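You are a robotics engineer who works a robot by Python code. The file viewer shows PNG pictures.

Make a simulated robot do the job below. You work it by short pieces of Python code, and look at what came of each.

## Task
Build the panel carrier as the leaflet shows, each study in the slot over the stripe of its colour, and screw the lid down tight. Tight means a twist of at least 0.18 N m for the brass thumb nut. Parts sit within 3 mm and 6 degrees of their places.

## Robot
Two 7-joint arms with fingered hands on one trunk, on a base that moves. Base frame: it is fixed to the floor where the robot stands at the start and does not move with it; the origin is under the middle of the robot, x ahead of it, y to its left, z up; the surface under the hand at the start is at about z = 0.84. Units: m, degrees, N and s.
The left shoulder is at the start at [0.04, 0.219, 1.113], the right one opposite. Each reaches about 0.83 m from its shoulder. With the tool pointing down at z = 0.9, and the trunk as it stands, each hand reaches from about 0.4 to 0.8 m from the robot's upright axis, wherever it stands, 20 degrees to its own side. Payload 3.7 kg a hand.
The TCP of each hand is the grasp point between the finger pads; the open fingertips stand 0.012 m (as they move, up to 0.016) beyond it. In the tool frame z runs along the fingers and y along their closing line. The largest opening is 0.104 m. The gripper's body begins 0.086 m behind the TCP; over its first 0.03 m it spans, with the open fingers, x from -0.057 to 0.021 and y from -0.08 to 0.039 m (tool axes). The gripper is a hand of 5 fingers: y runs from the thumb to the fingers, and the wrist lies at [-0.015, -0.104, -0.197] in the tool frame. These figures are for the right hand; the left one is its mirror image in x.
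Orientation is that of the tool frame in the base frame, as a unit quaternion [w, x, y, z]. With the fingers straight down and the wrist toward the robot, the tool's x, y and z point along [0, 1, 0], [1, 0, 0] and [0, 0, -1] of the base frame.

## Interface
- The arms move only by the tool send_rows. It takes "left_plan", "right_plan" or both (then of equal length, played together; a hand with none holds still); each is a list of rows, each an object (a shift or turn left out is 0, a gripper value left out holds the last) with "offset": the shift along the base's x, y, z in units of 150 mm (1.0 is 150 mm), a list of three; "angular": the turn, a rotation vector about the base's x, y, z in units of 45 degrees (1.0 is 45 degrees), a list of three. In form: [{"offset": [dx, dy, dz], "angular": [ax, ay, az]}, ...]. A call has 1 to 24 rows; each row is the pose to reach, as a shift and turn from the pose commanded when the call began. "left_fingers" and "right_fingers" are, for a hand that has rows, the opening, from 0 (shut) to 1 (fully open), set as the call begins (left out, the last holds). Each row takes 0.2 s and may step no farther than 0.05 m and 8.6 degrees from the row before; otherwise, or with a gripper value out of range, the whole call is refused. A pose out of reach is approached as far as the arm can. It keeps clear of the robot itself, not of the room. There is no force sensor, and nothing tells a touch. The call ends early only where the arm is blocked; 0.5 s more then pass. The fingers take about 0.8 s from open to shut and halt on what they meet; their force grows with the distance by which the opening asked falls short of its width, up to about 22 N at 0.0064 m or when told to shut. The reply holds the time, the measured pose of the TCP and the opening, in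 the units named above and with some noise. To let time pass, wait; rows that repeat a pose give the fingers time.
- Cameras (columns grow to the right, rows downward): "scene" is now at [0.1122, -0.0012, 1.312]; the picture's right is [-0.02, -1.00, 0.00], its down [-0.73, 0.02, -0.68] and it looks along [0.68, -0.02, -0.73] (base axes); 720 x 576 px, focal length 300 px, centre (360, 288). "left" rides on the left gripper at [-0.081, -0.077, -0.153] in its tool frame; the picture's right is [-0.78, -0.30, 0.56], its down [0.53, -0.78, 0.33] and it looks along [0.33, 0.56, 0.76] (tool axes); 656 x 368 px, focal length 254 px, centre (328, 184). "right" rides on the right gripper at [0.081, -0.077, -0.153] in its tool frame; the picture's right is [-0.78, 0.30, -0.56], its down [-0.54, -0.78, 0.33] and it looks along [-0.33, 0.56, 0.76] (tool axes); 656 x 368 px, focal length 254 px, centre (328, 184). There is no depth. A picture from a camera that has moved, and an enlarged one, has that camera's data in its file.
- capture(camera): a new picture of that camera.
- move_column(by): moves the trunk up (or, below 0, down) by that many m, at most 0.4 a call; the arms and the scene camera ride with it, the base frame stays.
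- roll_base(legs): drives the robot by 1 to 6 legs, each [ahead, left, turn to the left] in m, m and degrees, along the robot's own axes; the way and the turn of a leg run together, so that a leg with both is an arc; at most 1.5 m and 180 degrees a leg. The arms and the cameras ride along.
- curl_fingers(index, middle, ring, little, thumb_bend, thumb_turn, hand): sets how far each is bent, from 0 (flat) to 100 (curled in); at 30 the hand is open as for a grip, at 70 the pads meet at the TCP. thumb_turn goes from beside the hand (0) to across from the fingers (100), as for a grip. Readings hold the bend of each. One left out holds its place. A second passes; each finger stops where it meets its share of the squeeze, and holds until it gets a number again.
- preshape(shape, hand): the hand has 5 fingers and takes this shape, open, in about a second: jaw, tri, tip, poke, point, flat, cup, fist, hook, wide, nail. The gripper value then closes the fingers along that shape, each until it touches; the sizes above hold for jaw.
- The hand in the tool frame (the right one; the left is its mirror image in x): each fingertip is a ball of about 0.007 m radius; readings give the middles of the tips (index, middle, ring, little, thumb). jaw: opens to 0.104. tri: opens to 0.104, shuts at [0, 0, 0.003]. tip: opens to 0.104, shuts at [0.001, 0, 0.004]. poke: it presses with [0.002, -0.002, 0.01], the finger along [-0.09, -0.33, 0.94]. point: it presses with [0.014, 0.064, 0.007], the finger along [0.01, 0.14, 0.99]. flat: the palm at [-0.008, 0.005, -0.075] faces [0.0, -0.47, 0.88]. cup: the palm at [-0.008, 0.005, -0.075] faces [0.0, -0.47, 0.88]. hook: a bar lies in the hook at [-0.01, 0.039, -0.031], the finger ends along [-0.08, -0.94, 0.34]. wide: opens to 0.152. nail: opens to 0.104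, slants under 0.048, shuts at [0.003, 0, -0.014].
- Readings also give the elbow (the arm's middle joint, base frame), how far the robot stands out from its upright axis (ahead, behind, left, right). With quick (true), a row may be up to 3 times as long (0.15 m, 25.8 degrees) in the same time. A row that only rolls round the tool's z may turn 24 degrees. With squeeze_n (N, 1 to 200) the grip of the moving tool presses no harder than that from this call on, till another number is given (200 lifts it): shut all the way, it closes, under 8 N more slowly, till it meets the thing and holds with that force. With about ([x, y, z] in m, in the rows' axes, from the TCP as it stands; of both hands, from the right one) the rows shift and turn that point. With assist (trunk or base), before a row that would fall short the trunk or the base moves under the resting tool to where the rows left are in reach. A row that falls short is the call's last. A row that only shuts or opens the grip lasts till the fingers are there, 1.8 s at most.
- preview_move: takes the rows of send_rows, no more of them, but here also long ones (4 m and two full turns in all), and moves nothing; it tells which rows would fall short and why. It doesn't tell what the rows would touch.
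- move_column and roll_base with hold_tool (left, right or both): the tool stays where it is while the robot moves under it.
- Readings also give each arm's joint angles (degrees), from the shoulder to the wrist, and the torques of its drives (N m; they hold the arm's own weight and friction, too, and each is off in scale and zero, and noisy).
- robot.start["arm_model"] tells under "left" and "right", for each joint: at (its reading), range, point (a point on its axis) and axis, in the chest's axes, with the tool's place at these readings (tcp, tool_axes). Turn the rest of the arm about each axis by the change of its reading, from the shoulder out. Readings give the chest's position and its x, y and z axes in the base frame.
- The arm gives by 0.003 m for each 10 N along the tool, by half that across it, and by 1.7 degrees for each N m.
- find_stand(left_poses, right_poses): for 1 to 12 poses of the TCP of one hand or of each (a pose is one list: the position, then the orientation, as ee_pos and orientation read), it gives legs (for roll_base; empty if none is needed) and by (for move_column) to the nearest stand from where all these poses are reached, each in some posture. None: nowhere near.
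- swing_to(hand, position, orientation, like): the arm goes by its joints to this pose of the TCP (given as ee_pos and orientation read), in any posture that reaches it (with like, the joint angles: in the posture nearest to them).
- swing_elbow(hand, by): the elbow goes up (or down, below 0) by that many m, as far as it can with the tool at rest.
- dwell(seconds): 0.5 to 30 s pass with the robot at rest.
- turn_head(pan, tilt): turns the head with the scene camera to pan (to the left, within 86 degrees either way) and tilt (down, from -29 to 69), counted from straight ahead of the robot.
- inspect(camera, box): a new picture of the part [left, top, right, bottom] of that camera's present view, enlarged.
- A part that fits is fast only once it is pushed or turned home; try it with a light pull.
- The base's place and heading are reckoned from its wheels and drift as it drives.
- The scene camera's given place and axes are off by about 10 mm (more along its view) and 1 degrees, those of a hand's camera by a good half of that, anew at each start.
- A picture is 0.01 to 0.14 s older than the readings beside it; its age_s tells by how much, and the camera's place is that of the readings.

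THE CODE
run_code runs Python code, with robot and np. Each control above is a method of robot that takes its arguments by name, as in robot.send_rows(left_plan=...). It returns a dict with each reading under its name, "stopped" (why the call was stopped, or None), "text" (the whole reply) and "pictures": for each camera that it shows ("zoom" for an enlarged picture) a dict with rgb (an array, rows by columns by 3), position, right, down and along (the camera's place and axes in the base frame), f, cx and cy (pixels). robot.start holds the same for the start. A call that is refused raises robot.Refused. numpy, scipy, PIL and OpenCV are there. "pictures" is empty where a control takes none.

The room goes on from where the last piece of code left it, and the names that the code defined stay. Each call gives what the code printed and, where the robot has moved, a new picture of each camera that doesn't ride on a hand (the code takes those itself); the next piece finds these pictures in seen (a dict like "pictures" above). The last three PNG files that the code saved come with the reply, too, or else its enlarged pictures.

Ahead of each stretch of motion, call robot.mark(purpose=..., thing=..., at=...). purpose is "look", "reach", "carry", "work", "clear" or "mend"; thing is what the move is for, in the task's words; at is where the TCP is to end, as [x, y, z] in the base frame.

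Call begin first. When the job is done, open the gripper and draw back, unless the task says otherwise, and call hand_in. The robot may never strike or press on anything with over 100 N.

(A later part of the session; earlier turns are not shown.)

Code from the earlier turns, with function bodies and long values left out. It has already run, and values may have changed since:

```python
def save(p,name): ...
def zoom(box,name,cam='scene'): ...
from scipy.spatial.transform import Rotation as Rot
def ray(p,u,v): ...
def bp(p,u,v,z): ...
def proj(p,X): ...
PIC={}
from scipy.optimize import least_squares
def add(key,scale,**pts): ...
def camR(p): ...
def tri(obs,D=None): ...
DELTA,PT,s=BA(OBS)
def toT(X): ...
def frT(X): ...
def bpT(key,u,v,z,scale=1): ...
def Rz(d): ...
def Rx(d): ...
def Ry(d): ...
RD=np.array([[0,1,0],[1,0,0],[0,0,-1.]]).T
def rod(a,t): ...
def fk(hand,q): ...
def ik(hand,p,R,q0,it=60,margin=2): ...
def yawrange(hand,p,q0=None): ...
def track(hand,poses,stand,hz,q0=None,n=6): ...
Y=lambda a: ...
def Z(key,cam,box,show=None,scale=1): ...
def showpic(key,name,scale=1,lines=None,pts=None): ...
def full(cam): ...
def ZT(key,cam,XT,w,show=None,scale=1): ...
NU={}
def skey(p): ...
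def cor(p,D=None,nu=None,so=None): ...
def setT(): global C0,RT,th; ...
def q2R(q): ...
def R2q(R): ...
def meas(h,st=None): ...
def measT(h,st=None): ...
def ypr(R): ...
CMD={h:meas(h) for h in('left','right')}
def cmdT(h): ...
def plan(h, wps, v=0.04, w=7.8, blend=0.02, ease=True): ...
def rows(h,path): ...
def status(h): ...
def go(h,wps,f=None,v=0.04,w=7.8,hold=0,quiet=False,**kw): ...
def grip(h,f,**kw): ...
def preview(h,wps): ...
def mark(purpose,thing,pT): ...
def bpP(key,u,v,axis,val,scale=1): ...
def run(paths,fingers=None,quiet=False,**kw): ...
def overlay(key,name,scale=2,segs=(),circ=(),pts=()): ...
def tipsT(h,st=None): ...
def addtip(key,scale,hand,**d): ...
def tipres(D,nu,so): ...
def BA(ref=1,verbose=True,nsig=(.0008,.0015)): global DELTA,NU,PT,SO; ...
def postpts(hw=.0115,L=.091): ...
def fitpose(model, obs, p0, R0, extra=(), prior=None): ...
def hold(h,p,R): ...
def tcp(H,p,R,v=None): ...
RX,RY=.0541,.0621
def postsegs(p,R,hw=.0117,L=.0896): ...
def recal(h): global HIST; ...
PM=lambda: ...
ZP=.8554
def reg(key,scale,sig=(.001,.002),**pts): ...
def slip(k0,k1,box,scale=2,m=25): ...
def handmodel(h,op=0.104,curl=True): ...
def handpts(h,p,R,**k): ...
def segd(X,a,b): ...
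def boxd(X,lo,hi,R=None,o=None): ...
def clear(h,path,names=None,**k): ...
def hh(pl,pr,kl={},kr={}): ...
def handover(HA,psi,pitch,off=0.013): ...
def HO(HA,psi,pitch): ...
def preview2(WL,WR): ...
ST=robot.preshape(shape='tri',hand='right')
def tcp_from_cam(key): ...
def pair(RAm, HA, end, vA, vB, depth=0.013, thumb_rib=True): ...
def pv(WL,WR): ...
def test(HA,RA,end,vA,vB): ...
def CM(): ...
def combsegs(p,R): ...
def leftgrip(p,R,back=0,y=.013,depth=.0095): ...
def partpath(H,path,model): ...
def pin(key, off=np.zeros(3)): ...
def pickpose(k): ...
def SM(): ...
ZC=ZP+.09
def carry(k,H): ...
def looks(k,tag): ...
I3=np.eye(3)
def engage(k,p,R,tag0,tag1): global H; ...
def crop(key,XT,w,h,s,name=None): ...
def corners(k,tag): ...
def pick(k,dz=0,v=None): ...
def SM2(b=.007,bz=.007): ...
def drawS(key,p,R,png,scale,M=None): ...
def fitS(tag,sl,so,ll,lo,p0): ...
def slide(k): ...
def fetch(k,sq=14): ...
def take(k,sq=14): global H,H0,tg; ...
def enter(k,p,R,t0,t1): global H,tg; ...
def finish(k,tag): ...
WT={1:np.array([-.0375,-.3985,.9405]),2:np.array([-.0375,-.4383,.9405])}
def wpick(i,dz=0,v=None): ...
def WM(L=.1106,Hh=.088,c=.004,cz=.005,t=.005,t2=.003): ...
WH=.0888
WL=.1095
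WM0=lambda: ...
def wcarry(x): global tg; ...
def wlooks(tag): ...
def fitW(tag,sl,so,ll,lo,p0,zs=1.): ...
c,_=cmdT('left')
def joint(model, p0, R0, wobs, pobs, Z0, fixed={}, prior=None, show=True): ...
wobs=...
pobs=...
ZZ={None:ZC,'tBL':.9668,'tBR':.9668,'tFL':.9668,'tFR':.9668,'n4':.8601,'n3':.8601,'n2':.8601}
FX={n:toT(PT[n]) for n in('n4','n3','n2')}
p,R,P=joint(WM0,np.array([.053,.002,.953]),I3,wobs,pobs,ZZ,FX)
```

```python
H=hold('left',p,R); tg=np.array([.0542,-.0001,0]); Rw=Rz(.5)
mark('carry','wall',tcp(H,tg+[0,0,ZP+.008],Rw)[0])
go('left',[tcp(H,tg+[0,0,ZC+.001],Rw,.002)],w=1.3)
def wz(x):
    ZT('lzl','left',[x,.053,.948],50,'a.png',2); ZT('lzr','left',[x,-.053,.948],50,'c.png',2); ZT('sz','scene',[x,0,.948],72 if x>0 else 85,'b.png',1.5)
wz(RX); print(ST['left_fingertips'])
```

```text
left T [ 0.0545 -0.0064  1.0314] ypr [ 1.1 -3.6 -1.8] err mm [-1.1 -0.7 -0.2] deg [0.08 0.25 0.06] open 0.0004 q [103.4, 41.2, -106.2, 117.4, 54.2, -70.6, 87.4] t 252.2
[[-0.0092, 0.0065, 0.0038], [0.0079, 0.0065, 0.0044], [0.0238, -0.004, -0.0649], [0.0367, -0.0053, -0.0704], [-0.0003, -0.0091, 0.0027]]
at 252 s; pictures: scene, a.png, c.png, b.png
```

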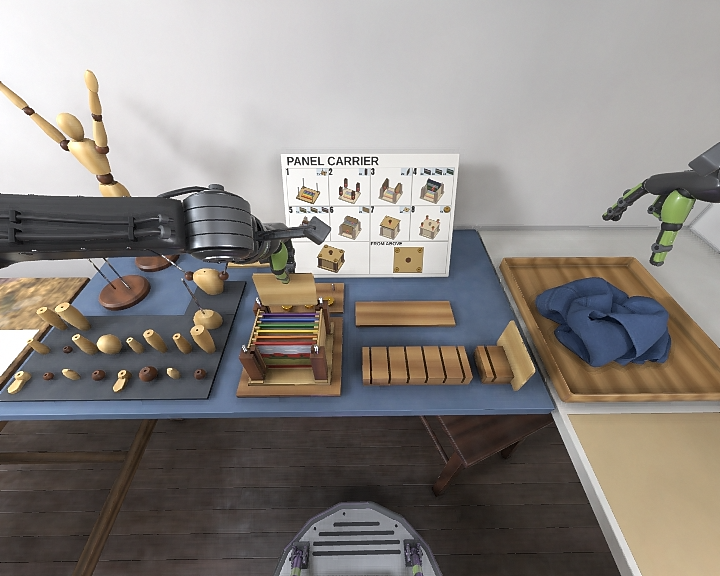

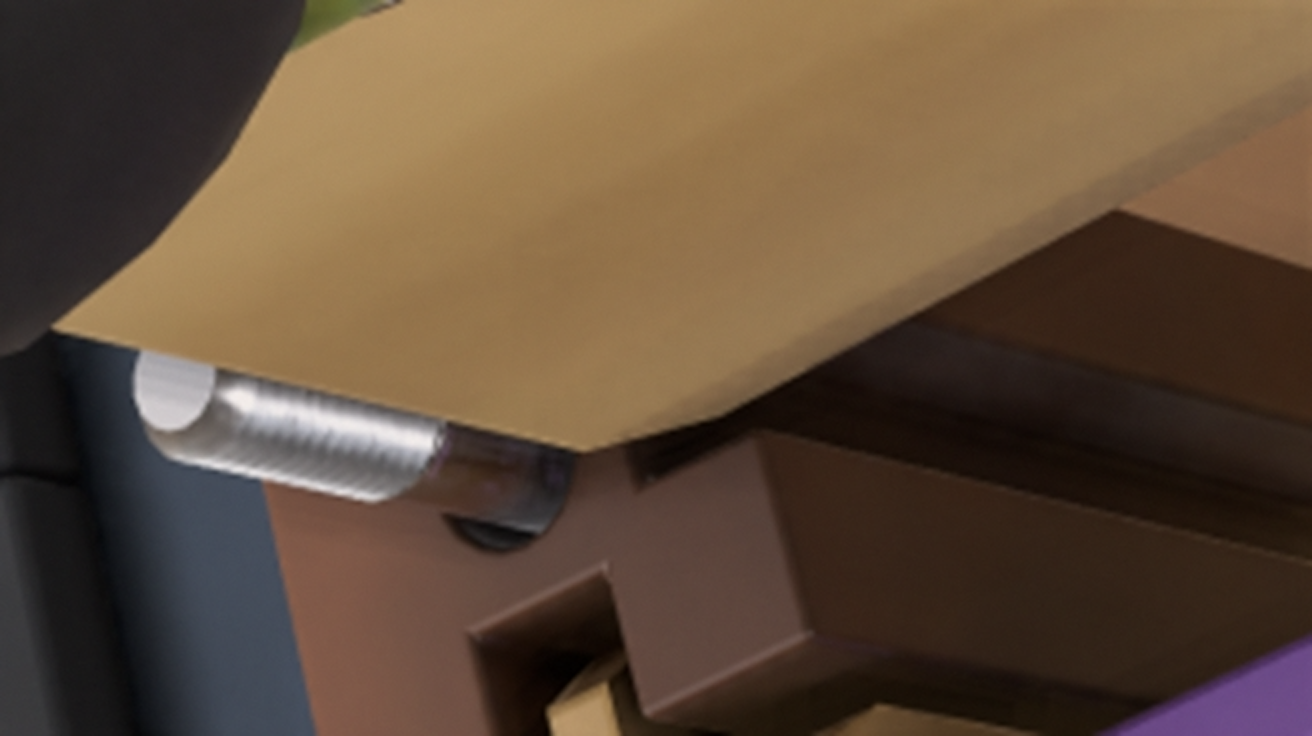

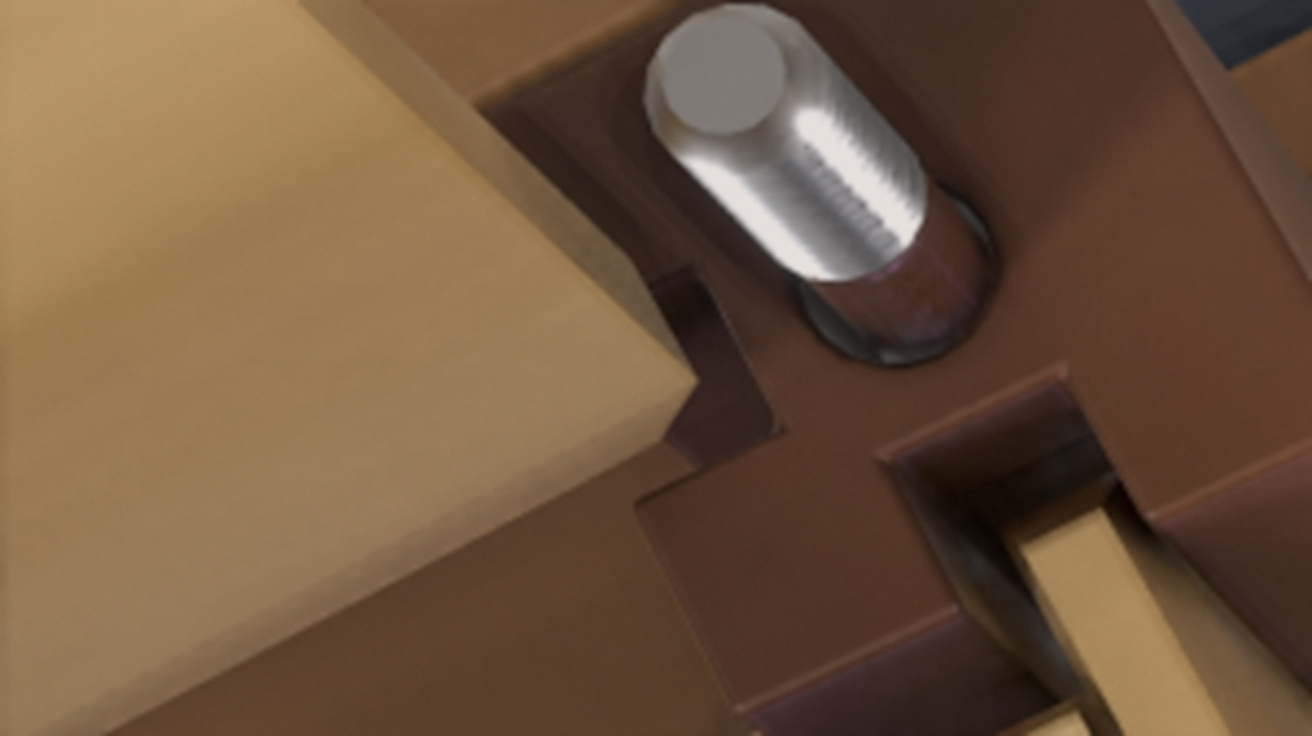

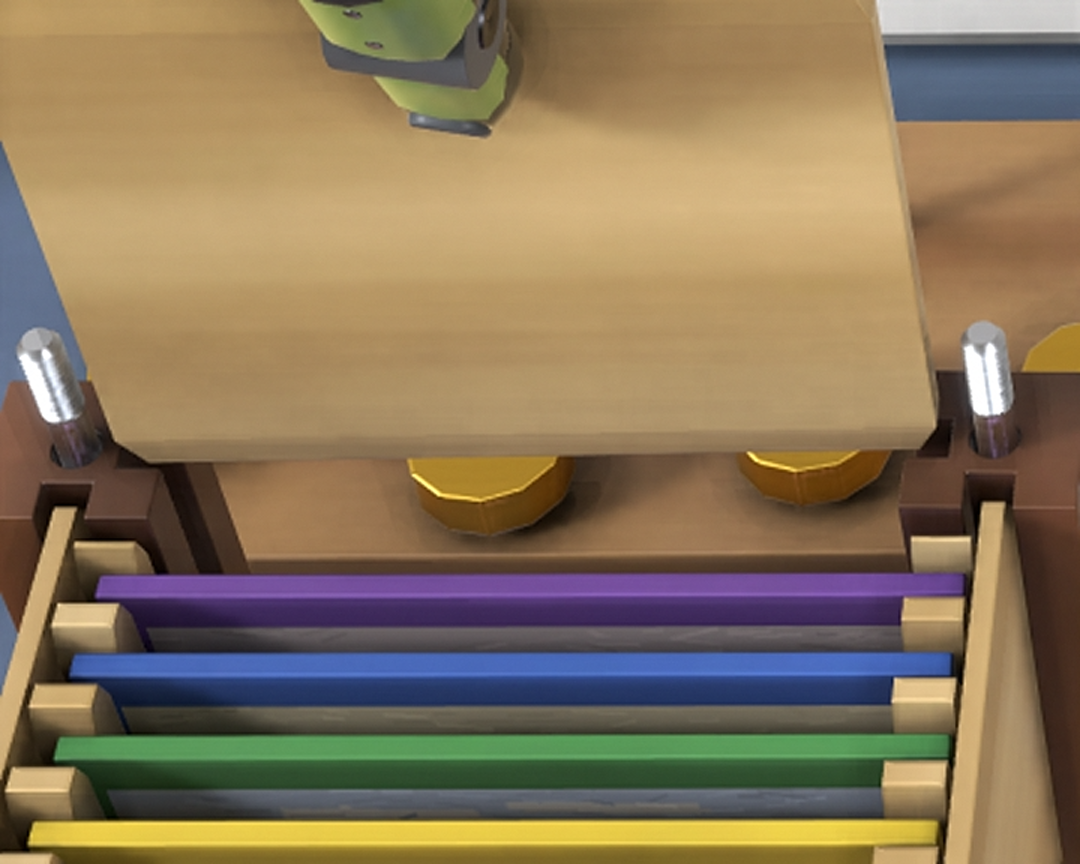

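```python
tg=np.array([.0549,-.0001,0])
go('left',[tcp(H,tg+[0,0,ZC],Rw,.002),tcp(H,tg+[0,0,ZC-.007],Rw,.003)],w=1.3)
wz(RX); print(ST['left_fingertips'])
```

```text
left T [ 0.055  -0.0056  1.0225] ypr [ 1.1 -3.5 -2. ] err mm [-1.2  0.1 -1.1] deg [-0.16  0.37  0.05] open 0.0005 q [102.5, 41.0, -106.5, 117.2, 53.2, -70.3, 87.8] t 253.4
[[-0.0082, 0.005, 0.0033], [0.0079, 0.0065, 0.0044], [0.0238, -0.004, -0.0649], [0.0367, -0.0053, -0.0704], [-0.0003, -0.0091, 0.0027]]
at 253 s; pictures: scene, a.png, c.png, b.png
```

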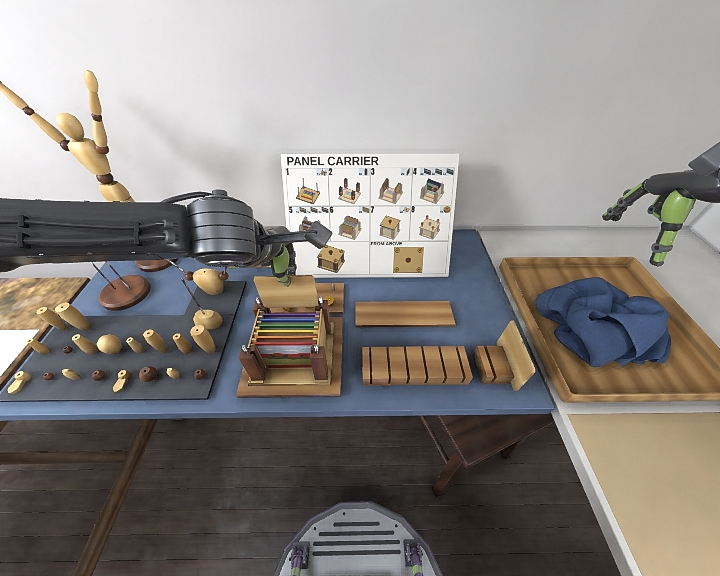

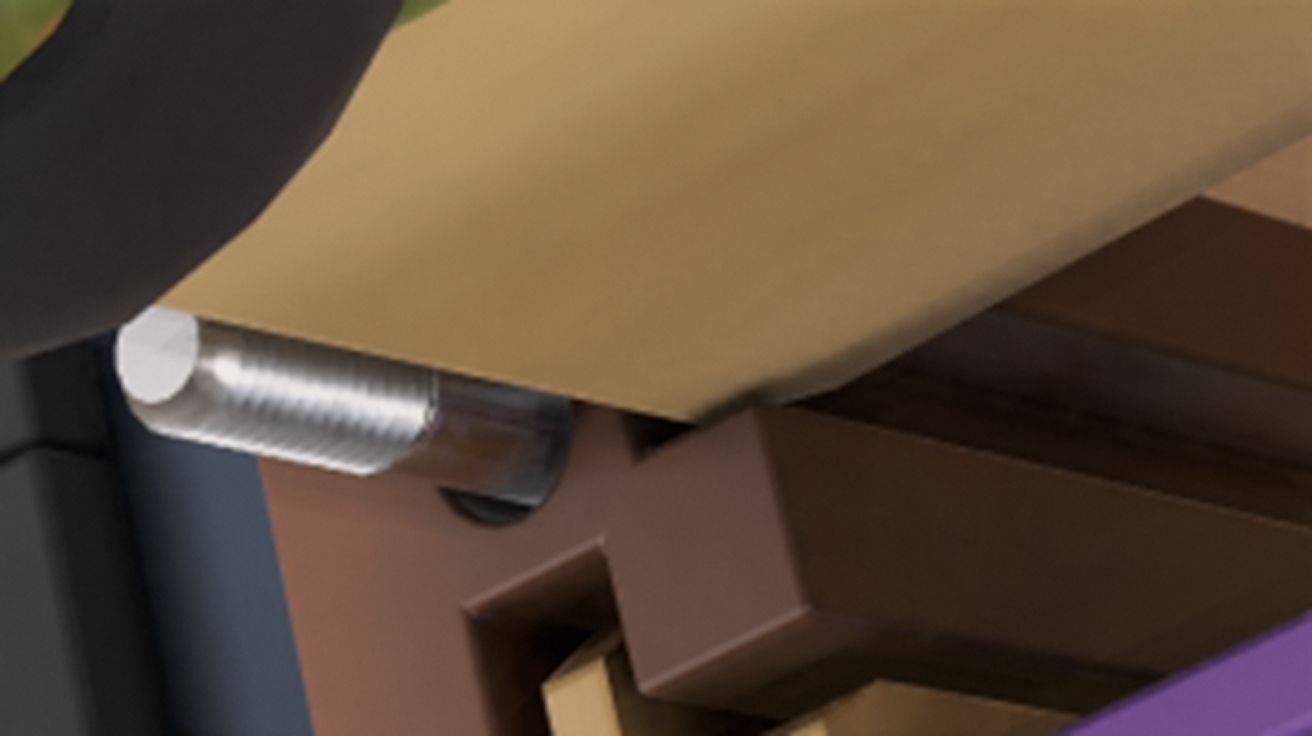

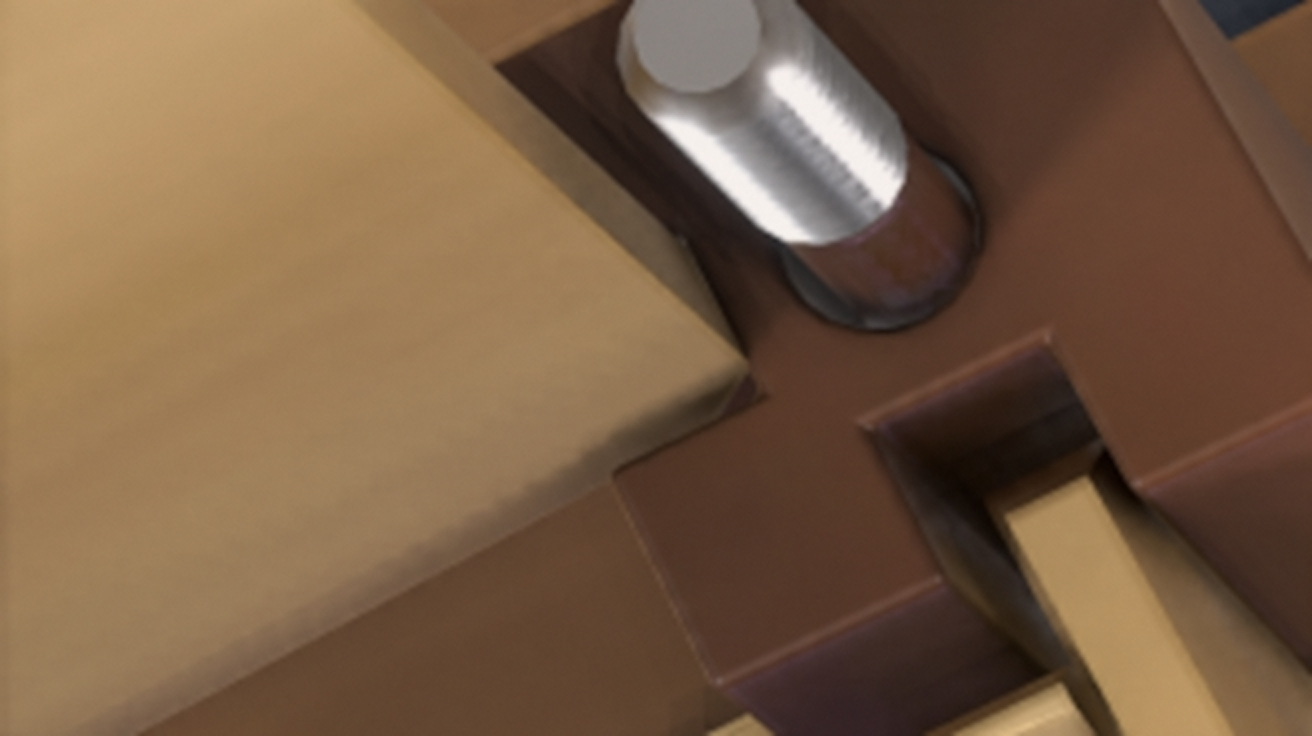

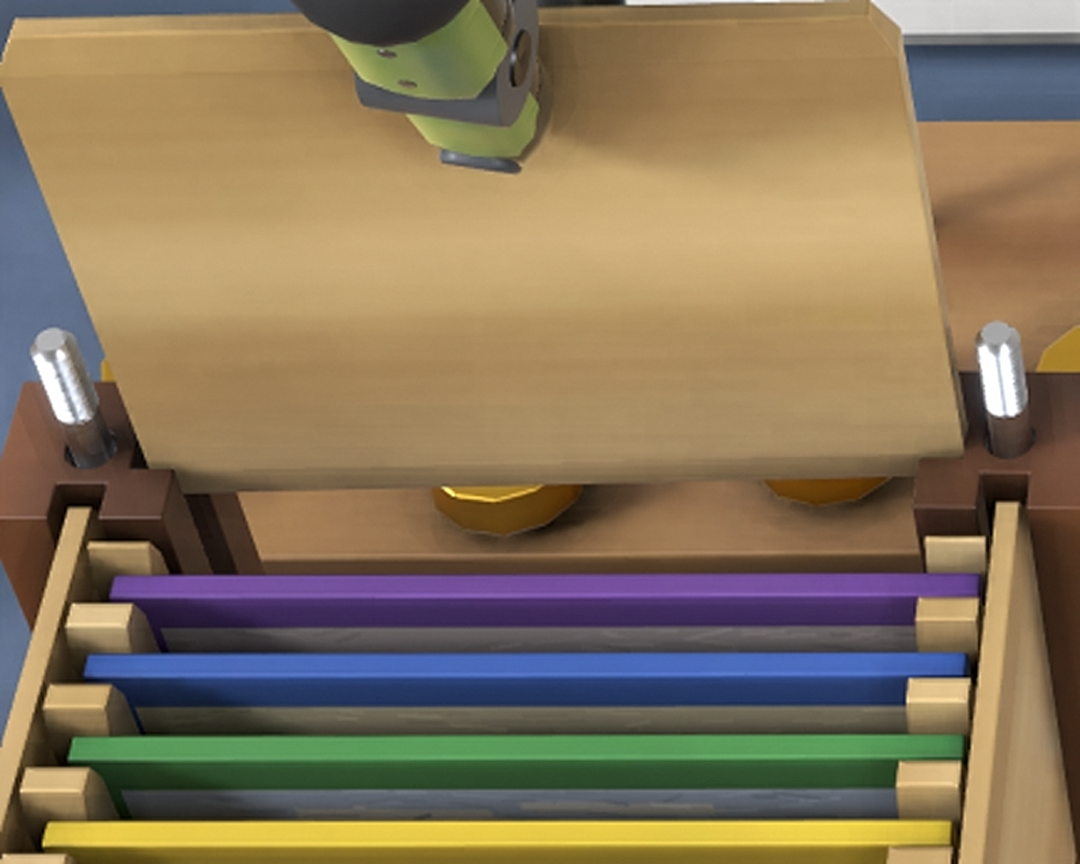

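```python
tg=np.array([.0549,.0005,0])
go('left',[tcp(H,tg+[0,0,ZC-.016],Rw,.004),tcp(H,tg+[0,0,ZP+.016],Rw,.012),tcp(H,tg+[0,0,ZP+.005],Rw,.005)],w=1.3)
p,_=measT('left'); c,_=cmdT('left')
if abs(p[2]-c[2])<.0028:
    mark('clear','wall',c+[0,0,.03]); grip('left',.11)
Z('lw7','left',[250,110,570,290],'a.png',2); ZT('sw7','scene',[.02,0,.93],120,'b.png',1.5)
```

```text
left T [ 0.0557 -0.0056  0.946 ] ypr [ 1.1 -3.5 -2. ] err mm [-0.6 -0.5  0.4] deg [-0.16  0.37  0.05] open 0.0005 q [92.5, 39.5, -110.5, 114.7, 40.4, -66.5, 93.6] t 255.9
left T [ 0.0557 -0.0057  0.9464] ypr [ 1.1 -3.6 -1.9] err mm [-0.5 -0.6  0.8] deg [-0.09  0.27  0.05] open 0.0111 q [92.6, 39.5, -110.4, 114.7, 40.5, -66.5, 93.5] t 257.1
at 257 s; pictures: scene, a.png, b.png
```

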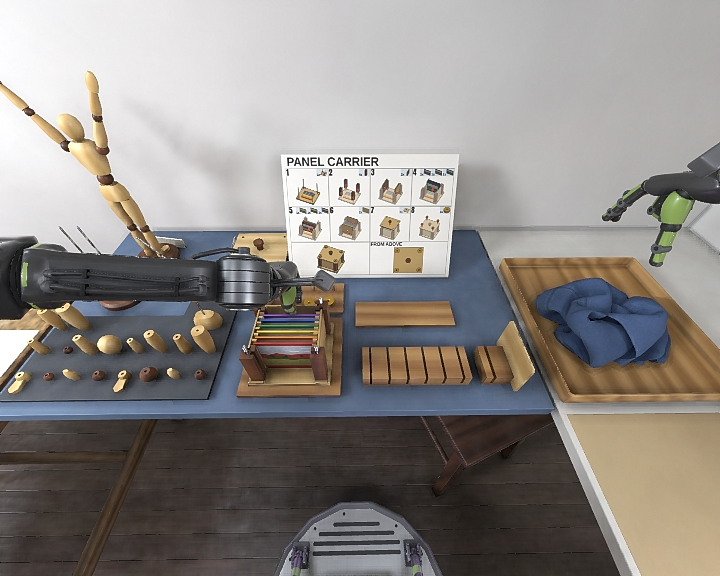

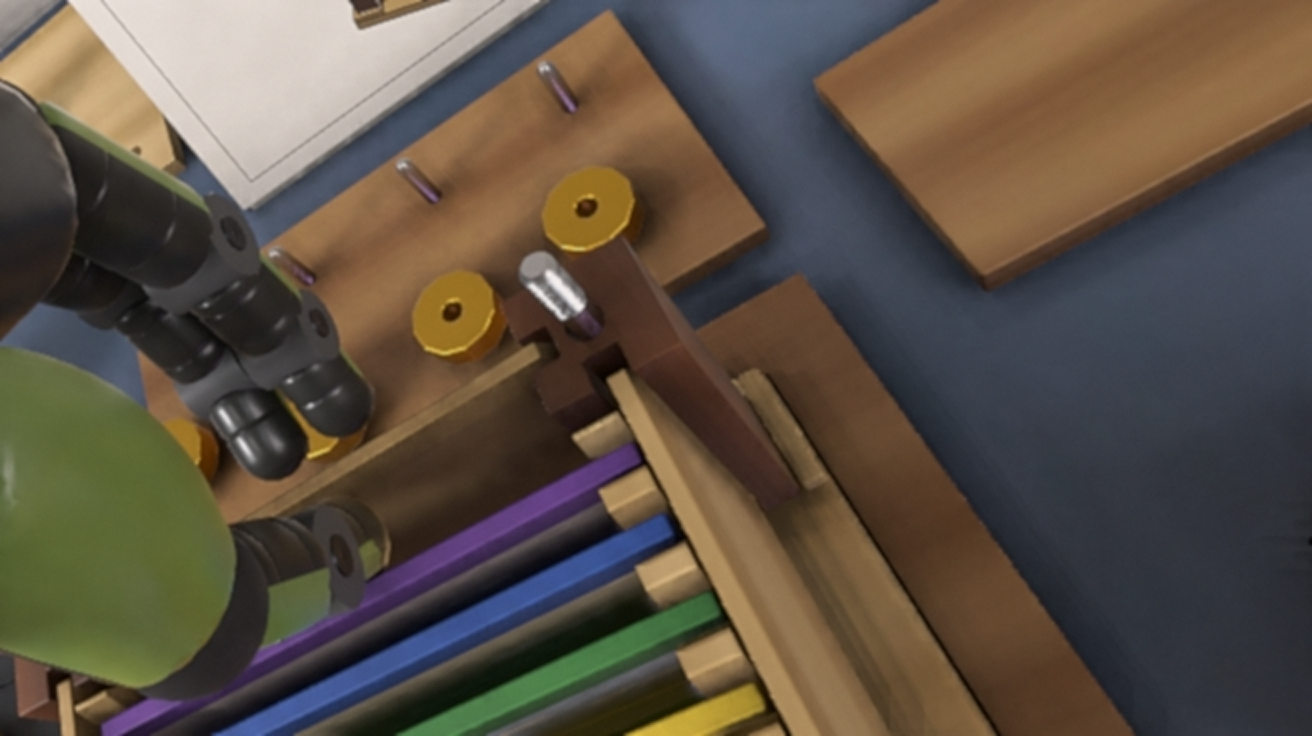

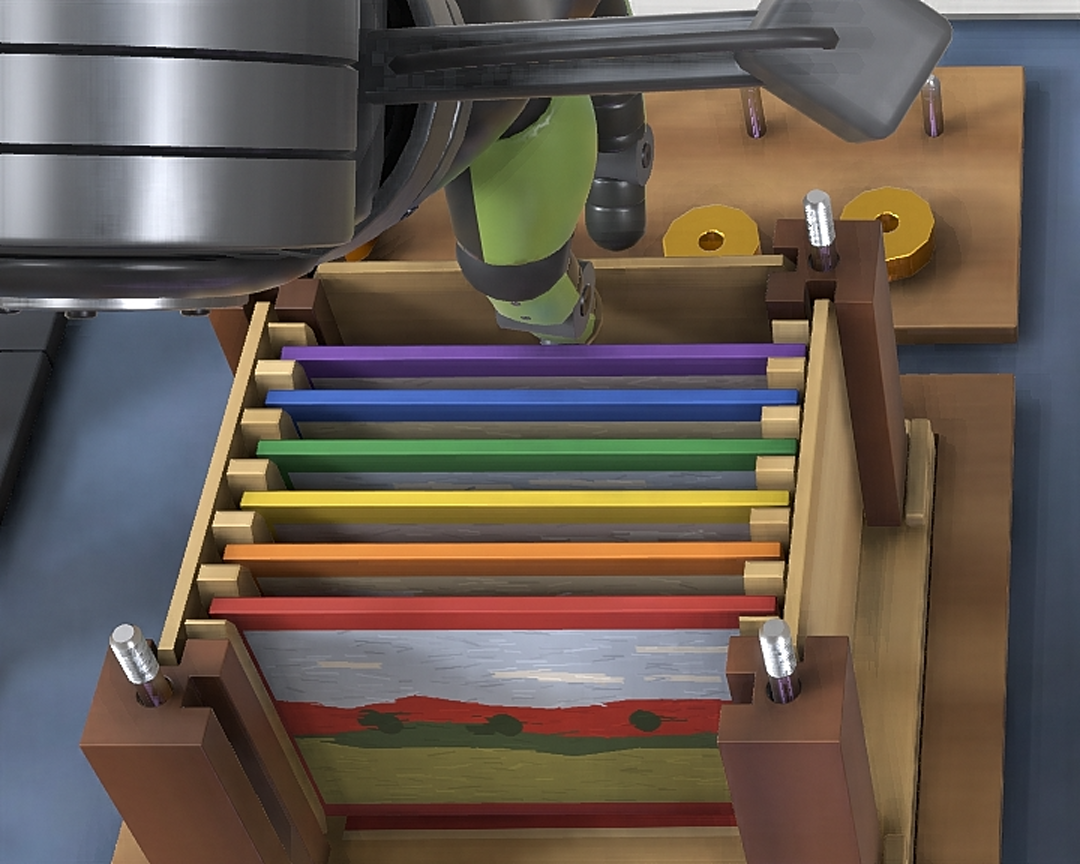

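```python
WT[2]=np.array([-.0372,-.439,.9388])
Rh=(Rz(0)@Ry(-3.6)@RD).T; Hw=('left',np.array([.005,-.001,-.0055])-Rh@[0,0,WH],Rh)
c,_=cmdT('left')
W=[(c+[0,0,.025],None,.02),(c+[-.005,-.02,.06],Y(-12)),wpick(2,.06),wpick(2,.02,.022),wpick(2,0,.009)]
mark('reach','wall',wpick(2)[0])
pl=plan('left',W); clear('left',pl,names=['rods','posts'],op=.016)
run({'left':pl[:3]}) if False else None
go('left',W,f=.13)
Z('lw8','left',[190,130,450,276],'a.png',2); ZT('sw8','scene',WT[2],130,'b.png',1.5)
```

```text
{'rods': (24, 0), 'posts': (29, 0)} of 19
left T [-0.0416 -0.4408  0.9327] ypr [-89.9  -3.4  -0.2] err mm [ 0.6 -0.5 -0.7] deg [0.16 0.24 0.04] open 0.0144 q [76.5, -22.4, -91.1, 50.5, 92.3, -46.8, -22.7] t 261.6
at 262 s; pictures: scene, a.png, b.png
```

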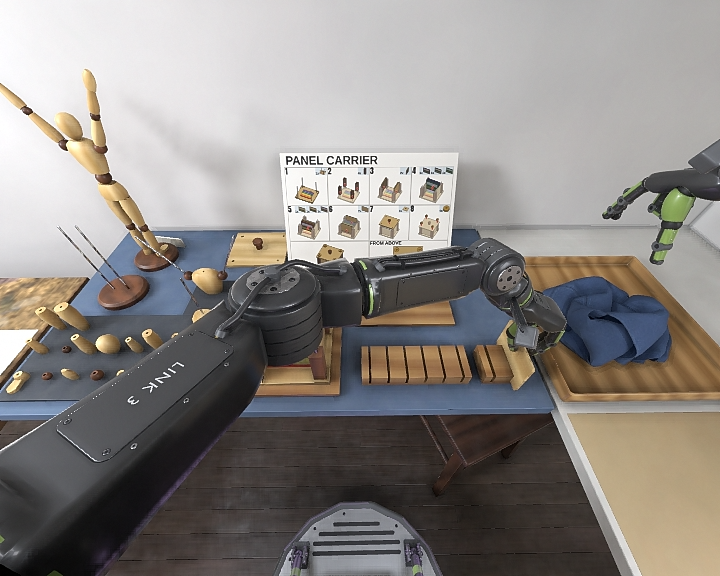

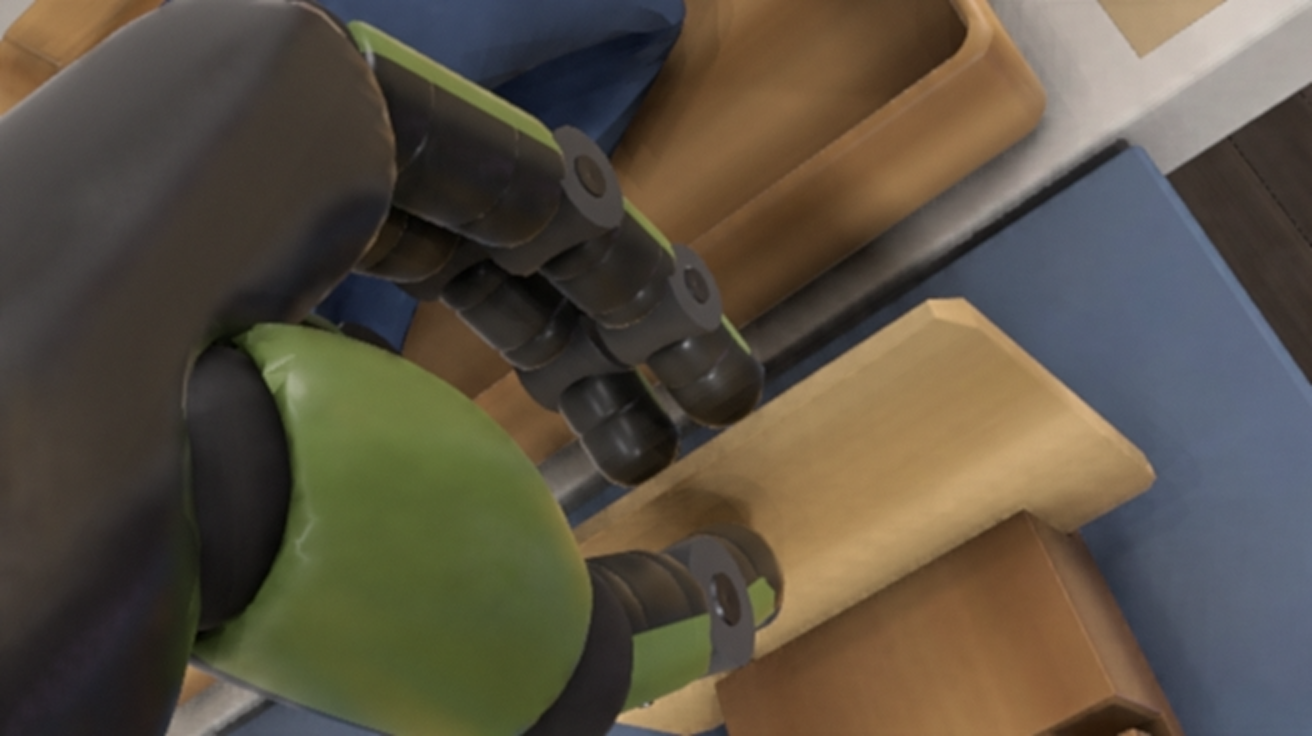

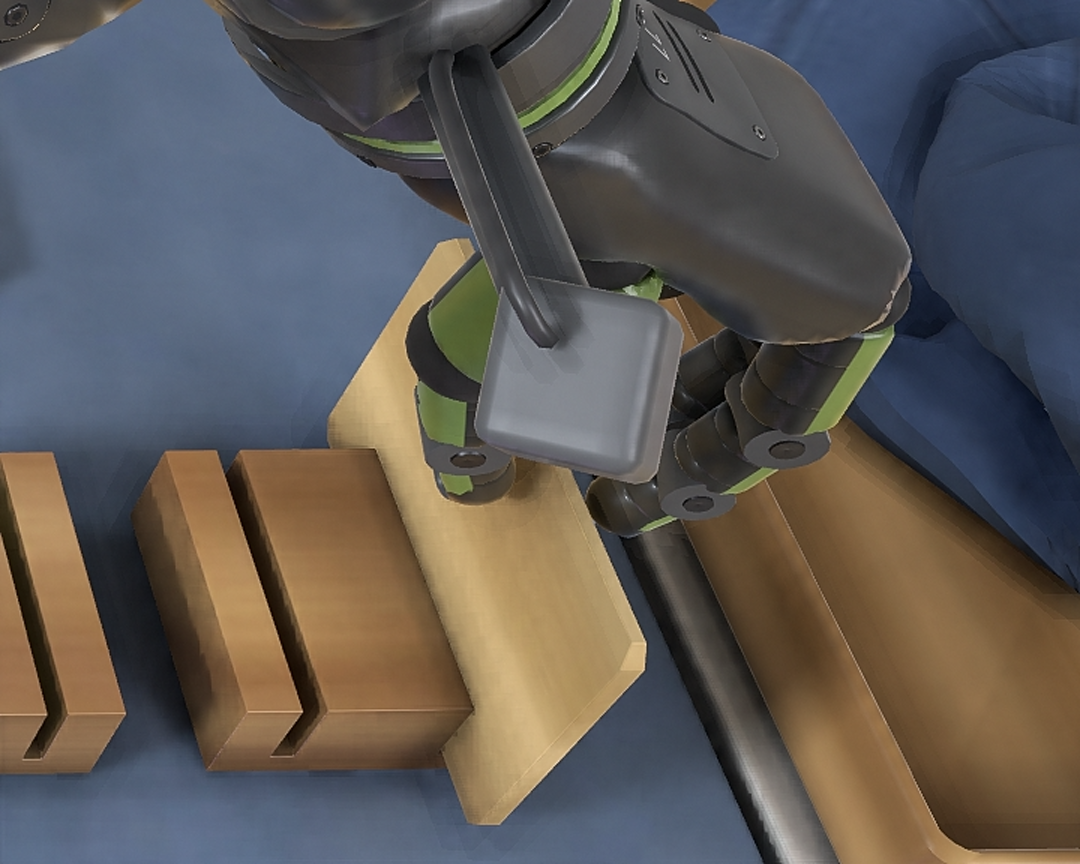

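```python
run({'left':[CMD['left']]*2},{'left':0},squeeze_n=14); print(ST['left_fingertips'],toT(ST['left_elbow']))
H=hold('left',WT[2]-[0,0,WH],Rz(-90)); c,_=cmdT('left'); tg=np.array([-RX,0,0])
W=[(c+[0,0,.03],None,.02),(c+[0,0,.097],None),(c+[.005,.04,.127],Y(-75)),tcp(H,tg+[0,0,.98],I3),tcp(H,tg+[0,0,.9515],I3,.01)]
t=pv(W+[tcp(H,tg+[0,0,ZP+.005],I3)],None); print(t)
if t.startswith('every'):
    mark('carry','wall',tcp(H,tg+[0,0,ZP+.008],I3)[0]); go('left',W); print(ST['left_fingertips'])
    wlooks('w9')
```

```text
left T [-0.0416 -0.4402  0.9325] ypr [-89.9  -3.4  -0.2] err mm [ 0.6  0.1 -0.9] deg [0.16 0.24 0.04] open 0.0011 q [76.5, -22.2, -91.0, 50.9, 92.3, -46.8, -22.5] t 263.4
[[-0.0095, 0.0061, 0.0038], [0.0076, 0.0057, 0.0035], [0.0241, -0.005, -0.0641], [0.0357, -0.0065, -0.0693], [-0.0004, -0.0083, 0.0027]] [-0.1338 -0.0457  1.1522]
every row is in reach
left T [-0.0538 -0.0053  1.0343] ypr [-0.2 -3.7  0.1] err mm [-1.  -0.3 -0.6] deg [ 0.07 -0.09 -0.23] open 0.0011 q [100.6, 45.1, -100.3, 139.6, 52.1, -86.7, 97.6] t 268.3
[[-0.0076, 0.0065, 0.0044], [0.0076, 0.0057, 0.0035], [0.0255, -0.0036, -0.0658], [0.0364, -0.0056, -0.0705], [-0.0004, -0.0083, 0.0027]]
at 268 s; pictures: scene, a.png, b.png
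```

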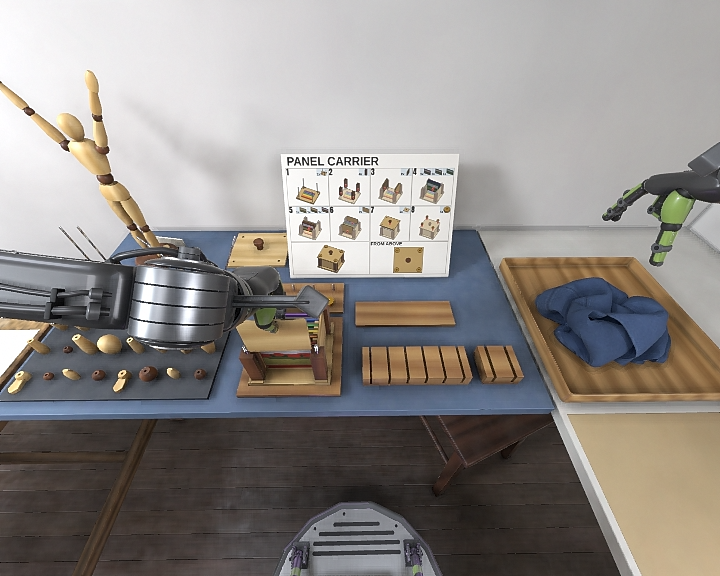

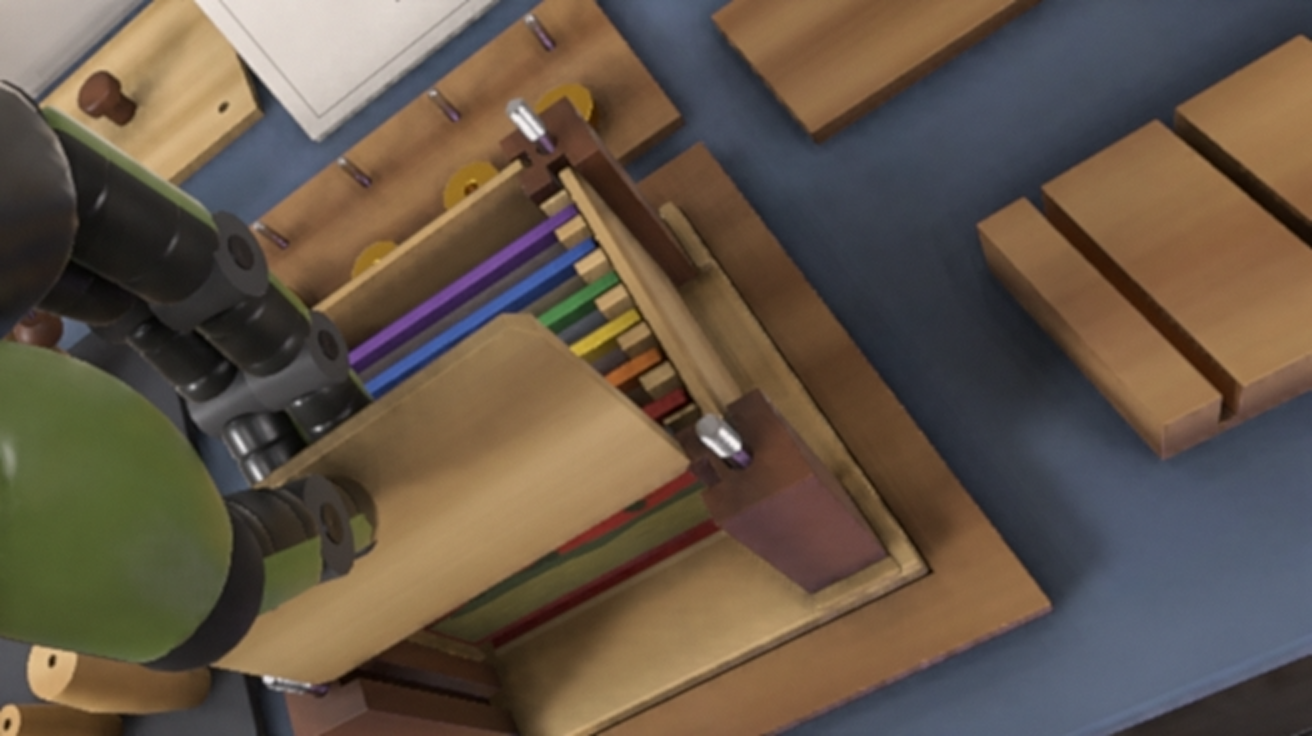

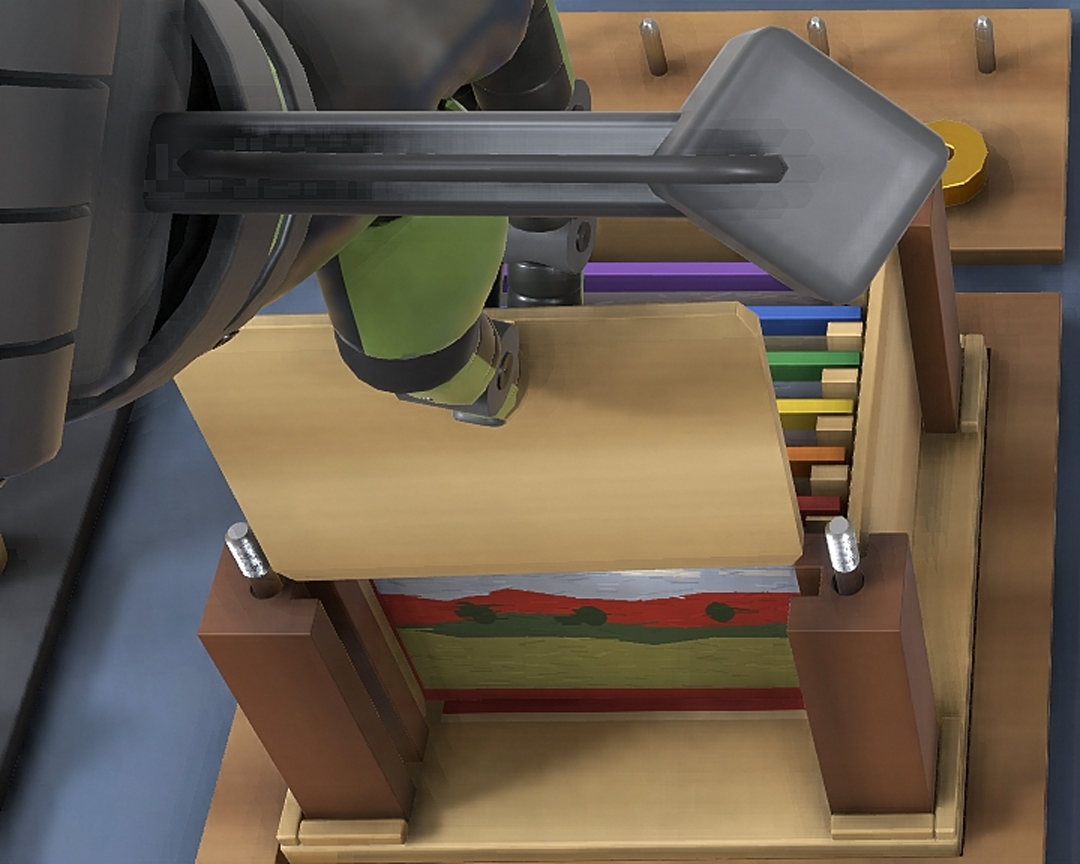

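```python
wz(-RX); print(toT(ST['left_elbow']))
```

```text
[-0.1718  0.305   1.2625]
at 268 s; pictures: a.png, c.png, b.png
```

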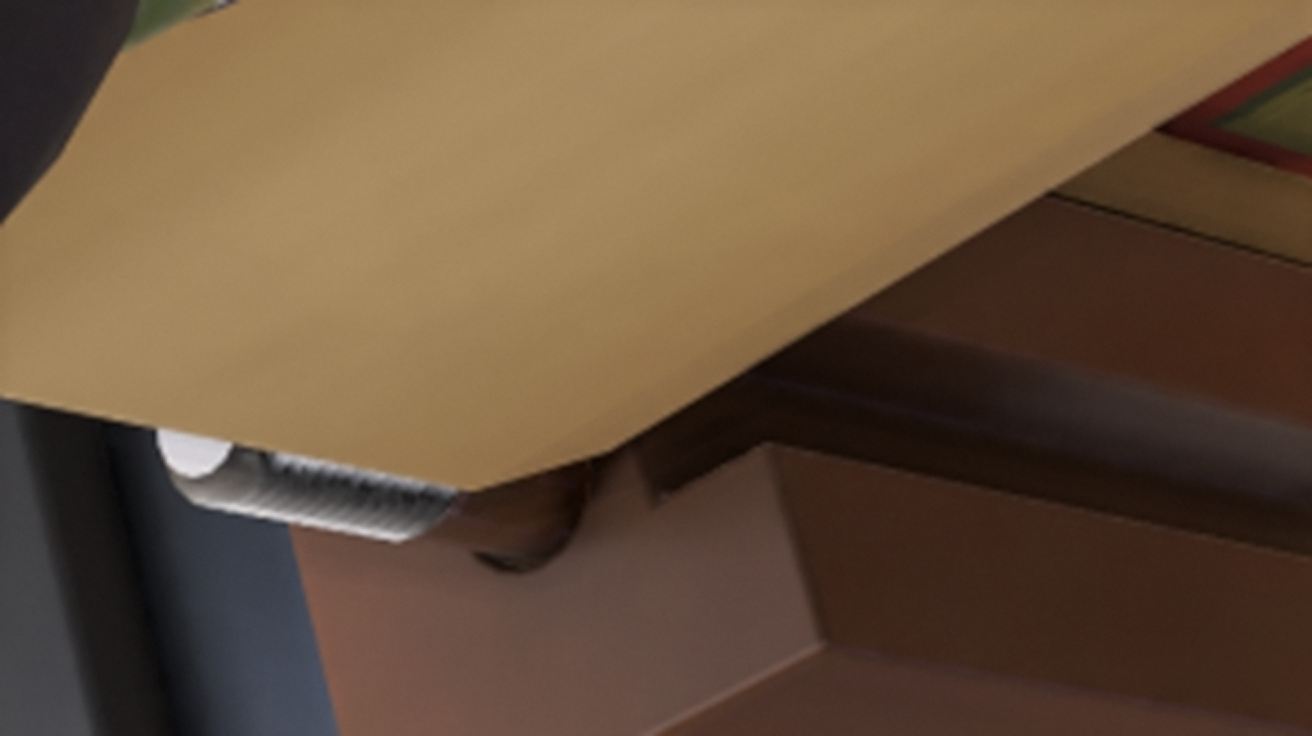

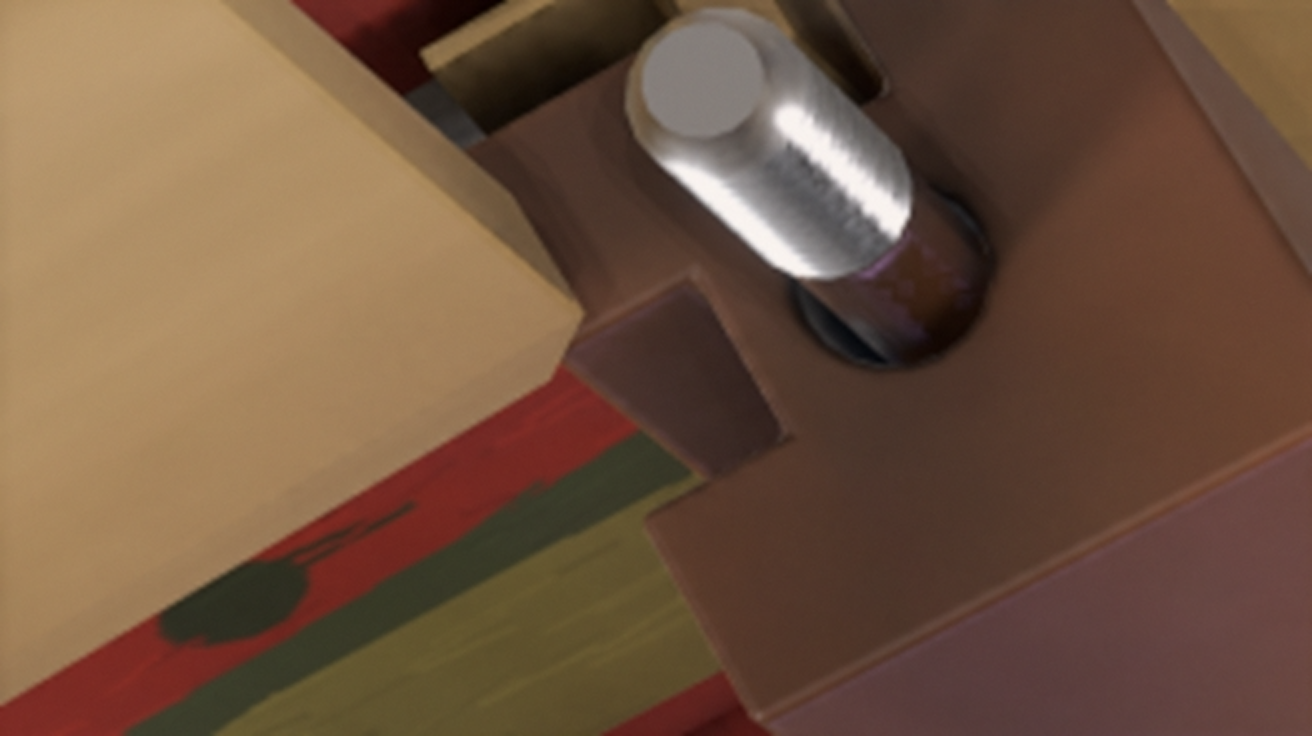

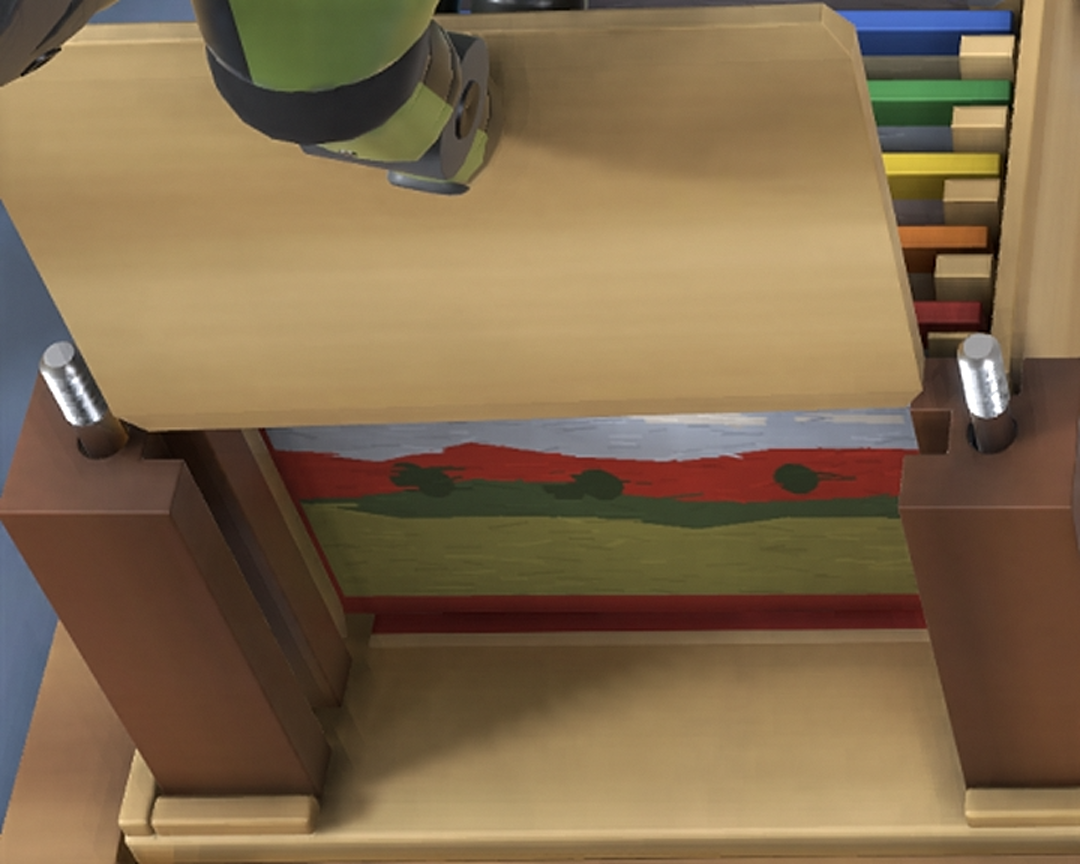

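```python
reg('sw9',1.5,tFL=(237,531),tFR=(838,526)); pin('lw9')
wobs={'lzl':(2,dict(DL=(472,490),BL=(607,452))),'lzr':(2,dict(DR=(586,314),BR=(549,380),DRb=(516,195))),
 'sz':(1.5,dict(DL=(116,417),BL=(148,431),DR=(923,390),BR=(904,409))),
 'sw9':(1.5,dict(TRb=(738,301),TR=(738,309),URb=(756,314),UR=(758,332))),
 'lw9':(2,dict(TRb=(500,313),URb=(530,313),TR=(503,323)))}
pobs={'lzl':(2,dict(gLf0=(655,507),gLf1=(769,443),cL=(825,646))),
 'lzr':(2,dict(tFR=(702,80),gRb0=(695,269),gRf0=(793,437),gRf1=(645,521),cR=(758,722))),
 'sz':(1.5,dict(tFL=(58,355),tFR=(980,348),gLf0=(142,460),gLf1=(185,460),cL=(171,514),gRb0=(950,409),gRf0=(948,455),gRf1=(904,456),cR=(900,508))),
 'lw9':(2,dict(tBR=(516,108),tFR=(709,427)))}
FX={'tBR':np.array([.0551,-.0623,0]),'tFR':np.array([-.0533,-.062,0])}
p,R,P=joint(WM0,np.array([-.053,.002,.9515]),I3,wobs,pobs,ZZ,FX)
for s in(1,-1): print((p+R@[0,s*WL/2,0]).round(4))
print(cmdT('left')[0])
```

```text
reg sw9 [ 0.   0.6  0.2 -1.   0.3 -0.2] res [ 0.1  0.  -0.1  0. ]
pin [ 0.2 -0.8  0.7 -0.3  2.  -1.9]
p [-0.0539  0.0008  0.953 ] rot [0.18 0.76 1.59] nu [-0.3 -0.2 -0.2  0.1 -0.9  0.3 -0.2 -0.2  0.1  1.8 -0.  -0.1]
[-1.   0.4  1.3 -0.5 -0.  -0.1 -0.1  0.1  0.2 -0.   0.3 -0.4 -0.1  1.5 -0.5 -0.1  0.5  0.3 -0.3  0.1  0.1  0.1 -0.1  0.2  0.2 -0.2 -0.7 -0.6  1.8
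  0.5 -0.1  0.1  0.5 -0.6 -0.  -0.  -1.1 -0.2 -0.1  0.3  0.2 -0.  -0.4 -0.2  1.4  0.3 -0.  -0.3  0.4 -0.2 -0.6  0.1 -0.1 -1.6 -1.1  1.9  2.6 -0.4
 -0.4  2.1 -0.2 -0.9 -0.9 -2.   3.2  1.8 -0.3 -0.8 -0.5 -1.3 -0.5 -0.3 -0.4  0.1 -0.5  0.1 -0.3 -0.2  0.1  0.9 -0.  -0.1 -1.2  0.2  0.6 -0.4]
{'cL': [-65.0, 49.9], 'cR': [-65.3, -50.1], 'gLf0': [-56.8, 55.7], 'gLf1': [-56.7, 49.7], 'gRb0': [-49.9, -56.1], 'gRf0': [-57.0, -56.1], 'gRf1': [-57.1, -50.1], 'tBR': [54.5, -62.2], 'tFL': [-52.8, 62.3], 'tFR': [-53.0, -62.2]}
[-0.0554  0.0556  0.9532]
[-0.0524 -0.0539  0.9528]
[-0.0528 -0.005   1.0349]
at 268 s; pictures: none, as the robot has not moved
```

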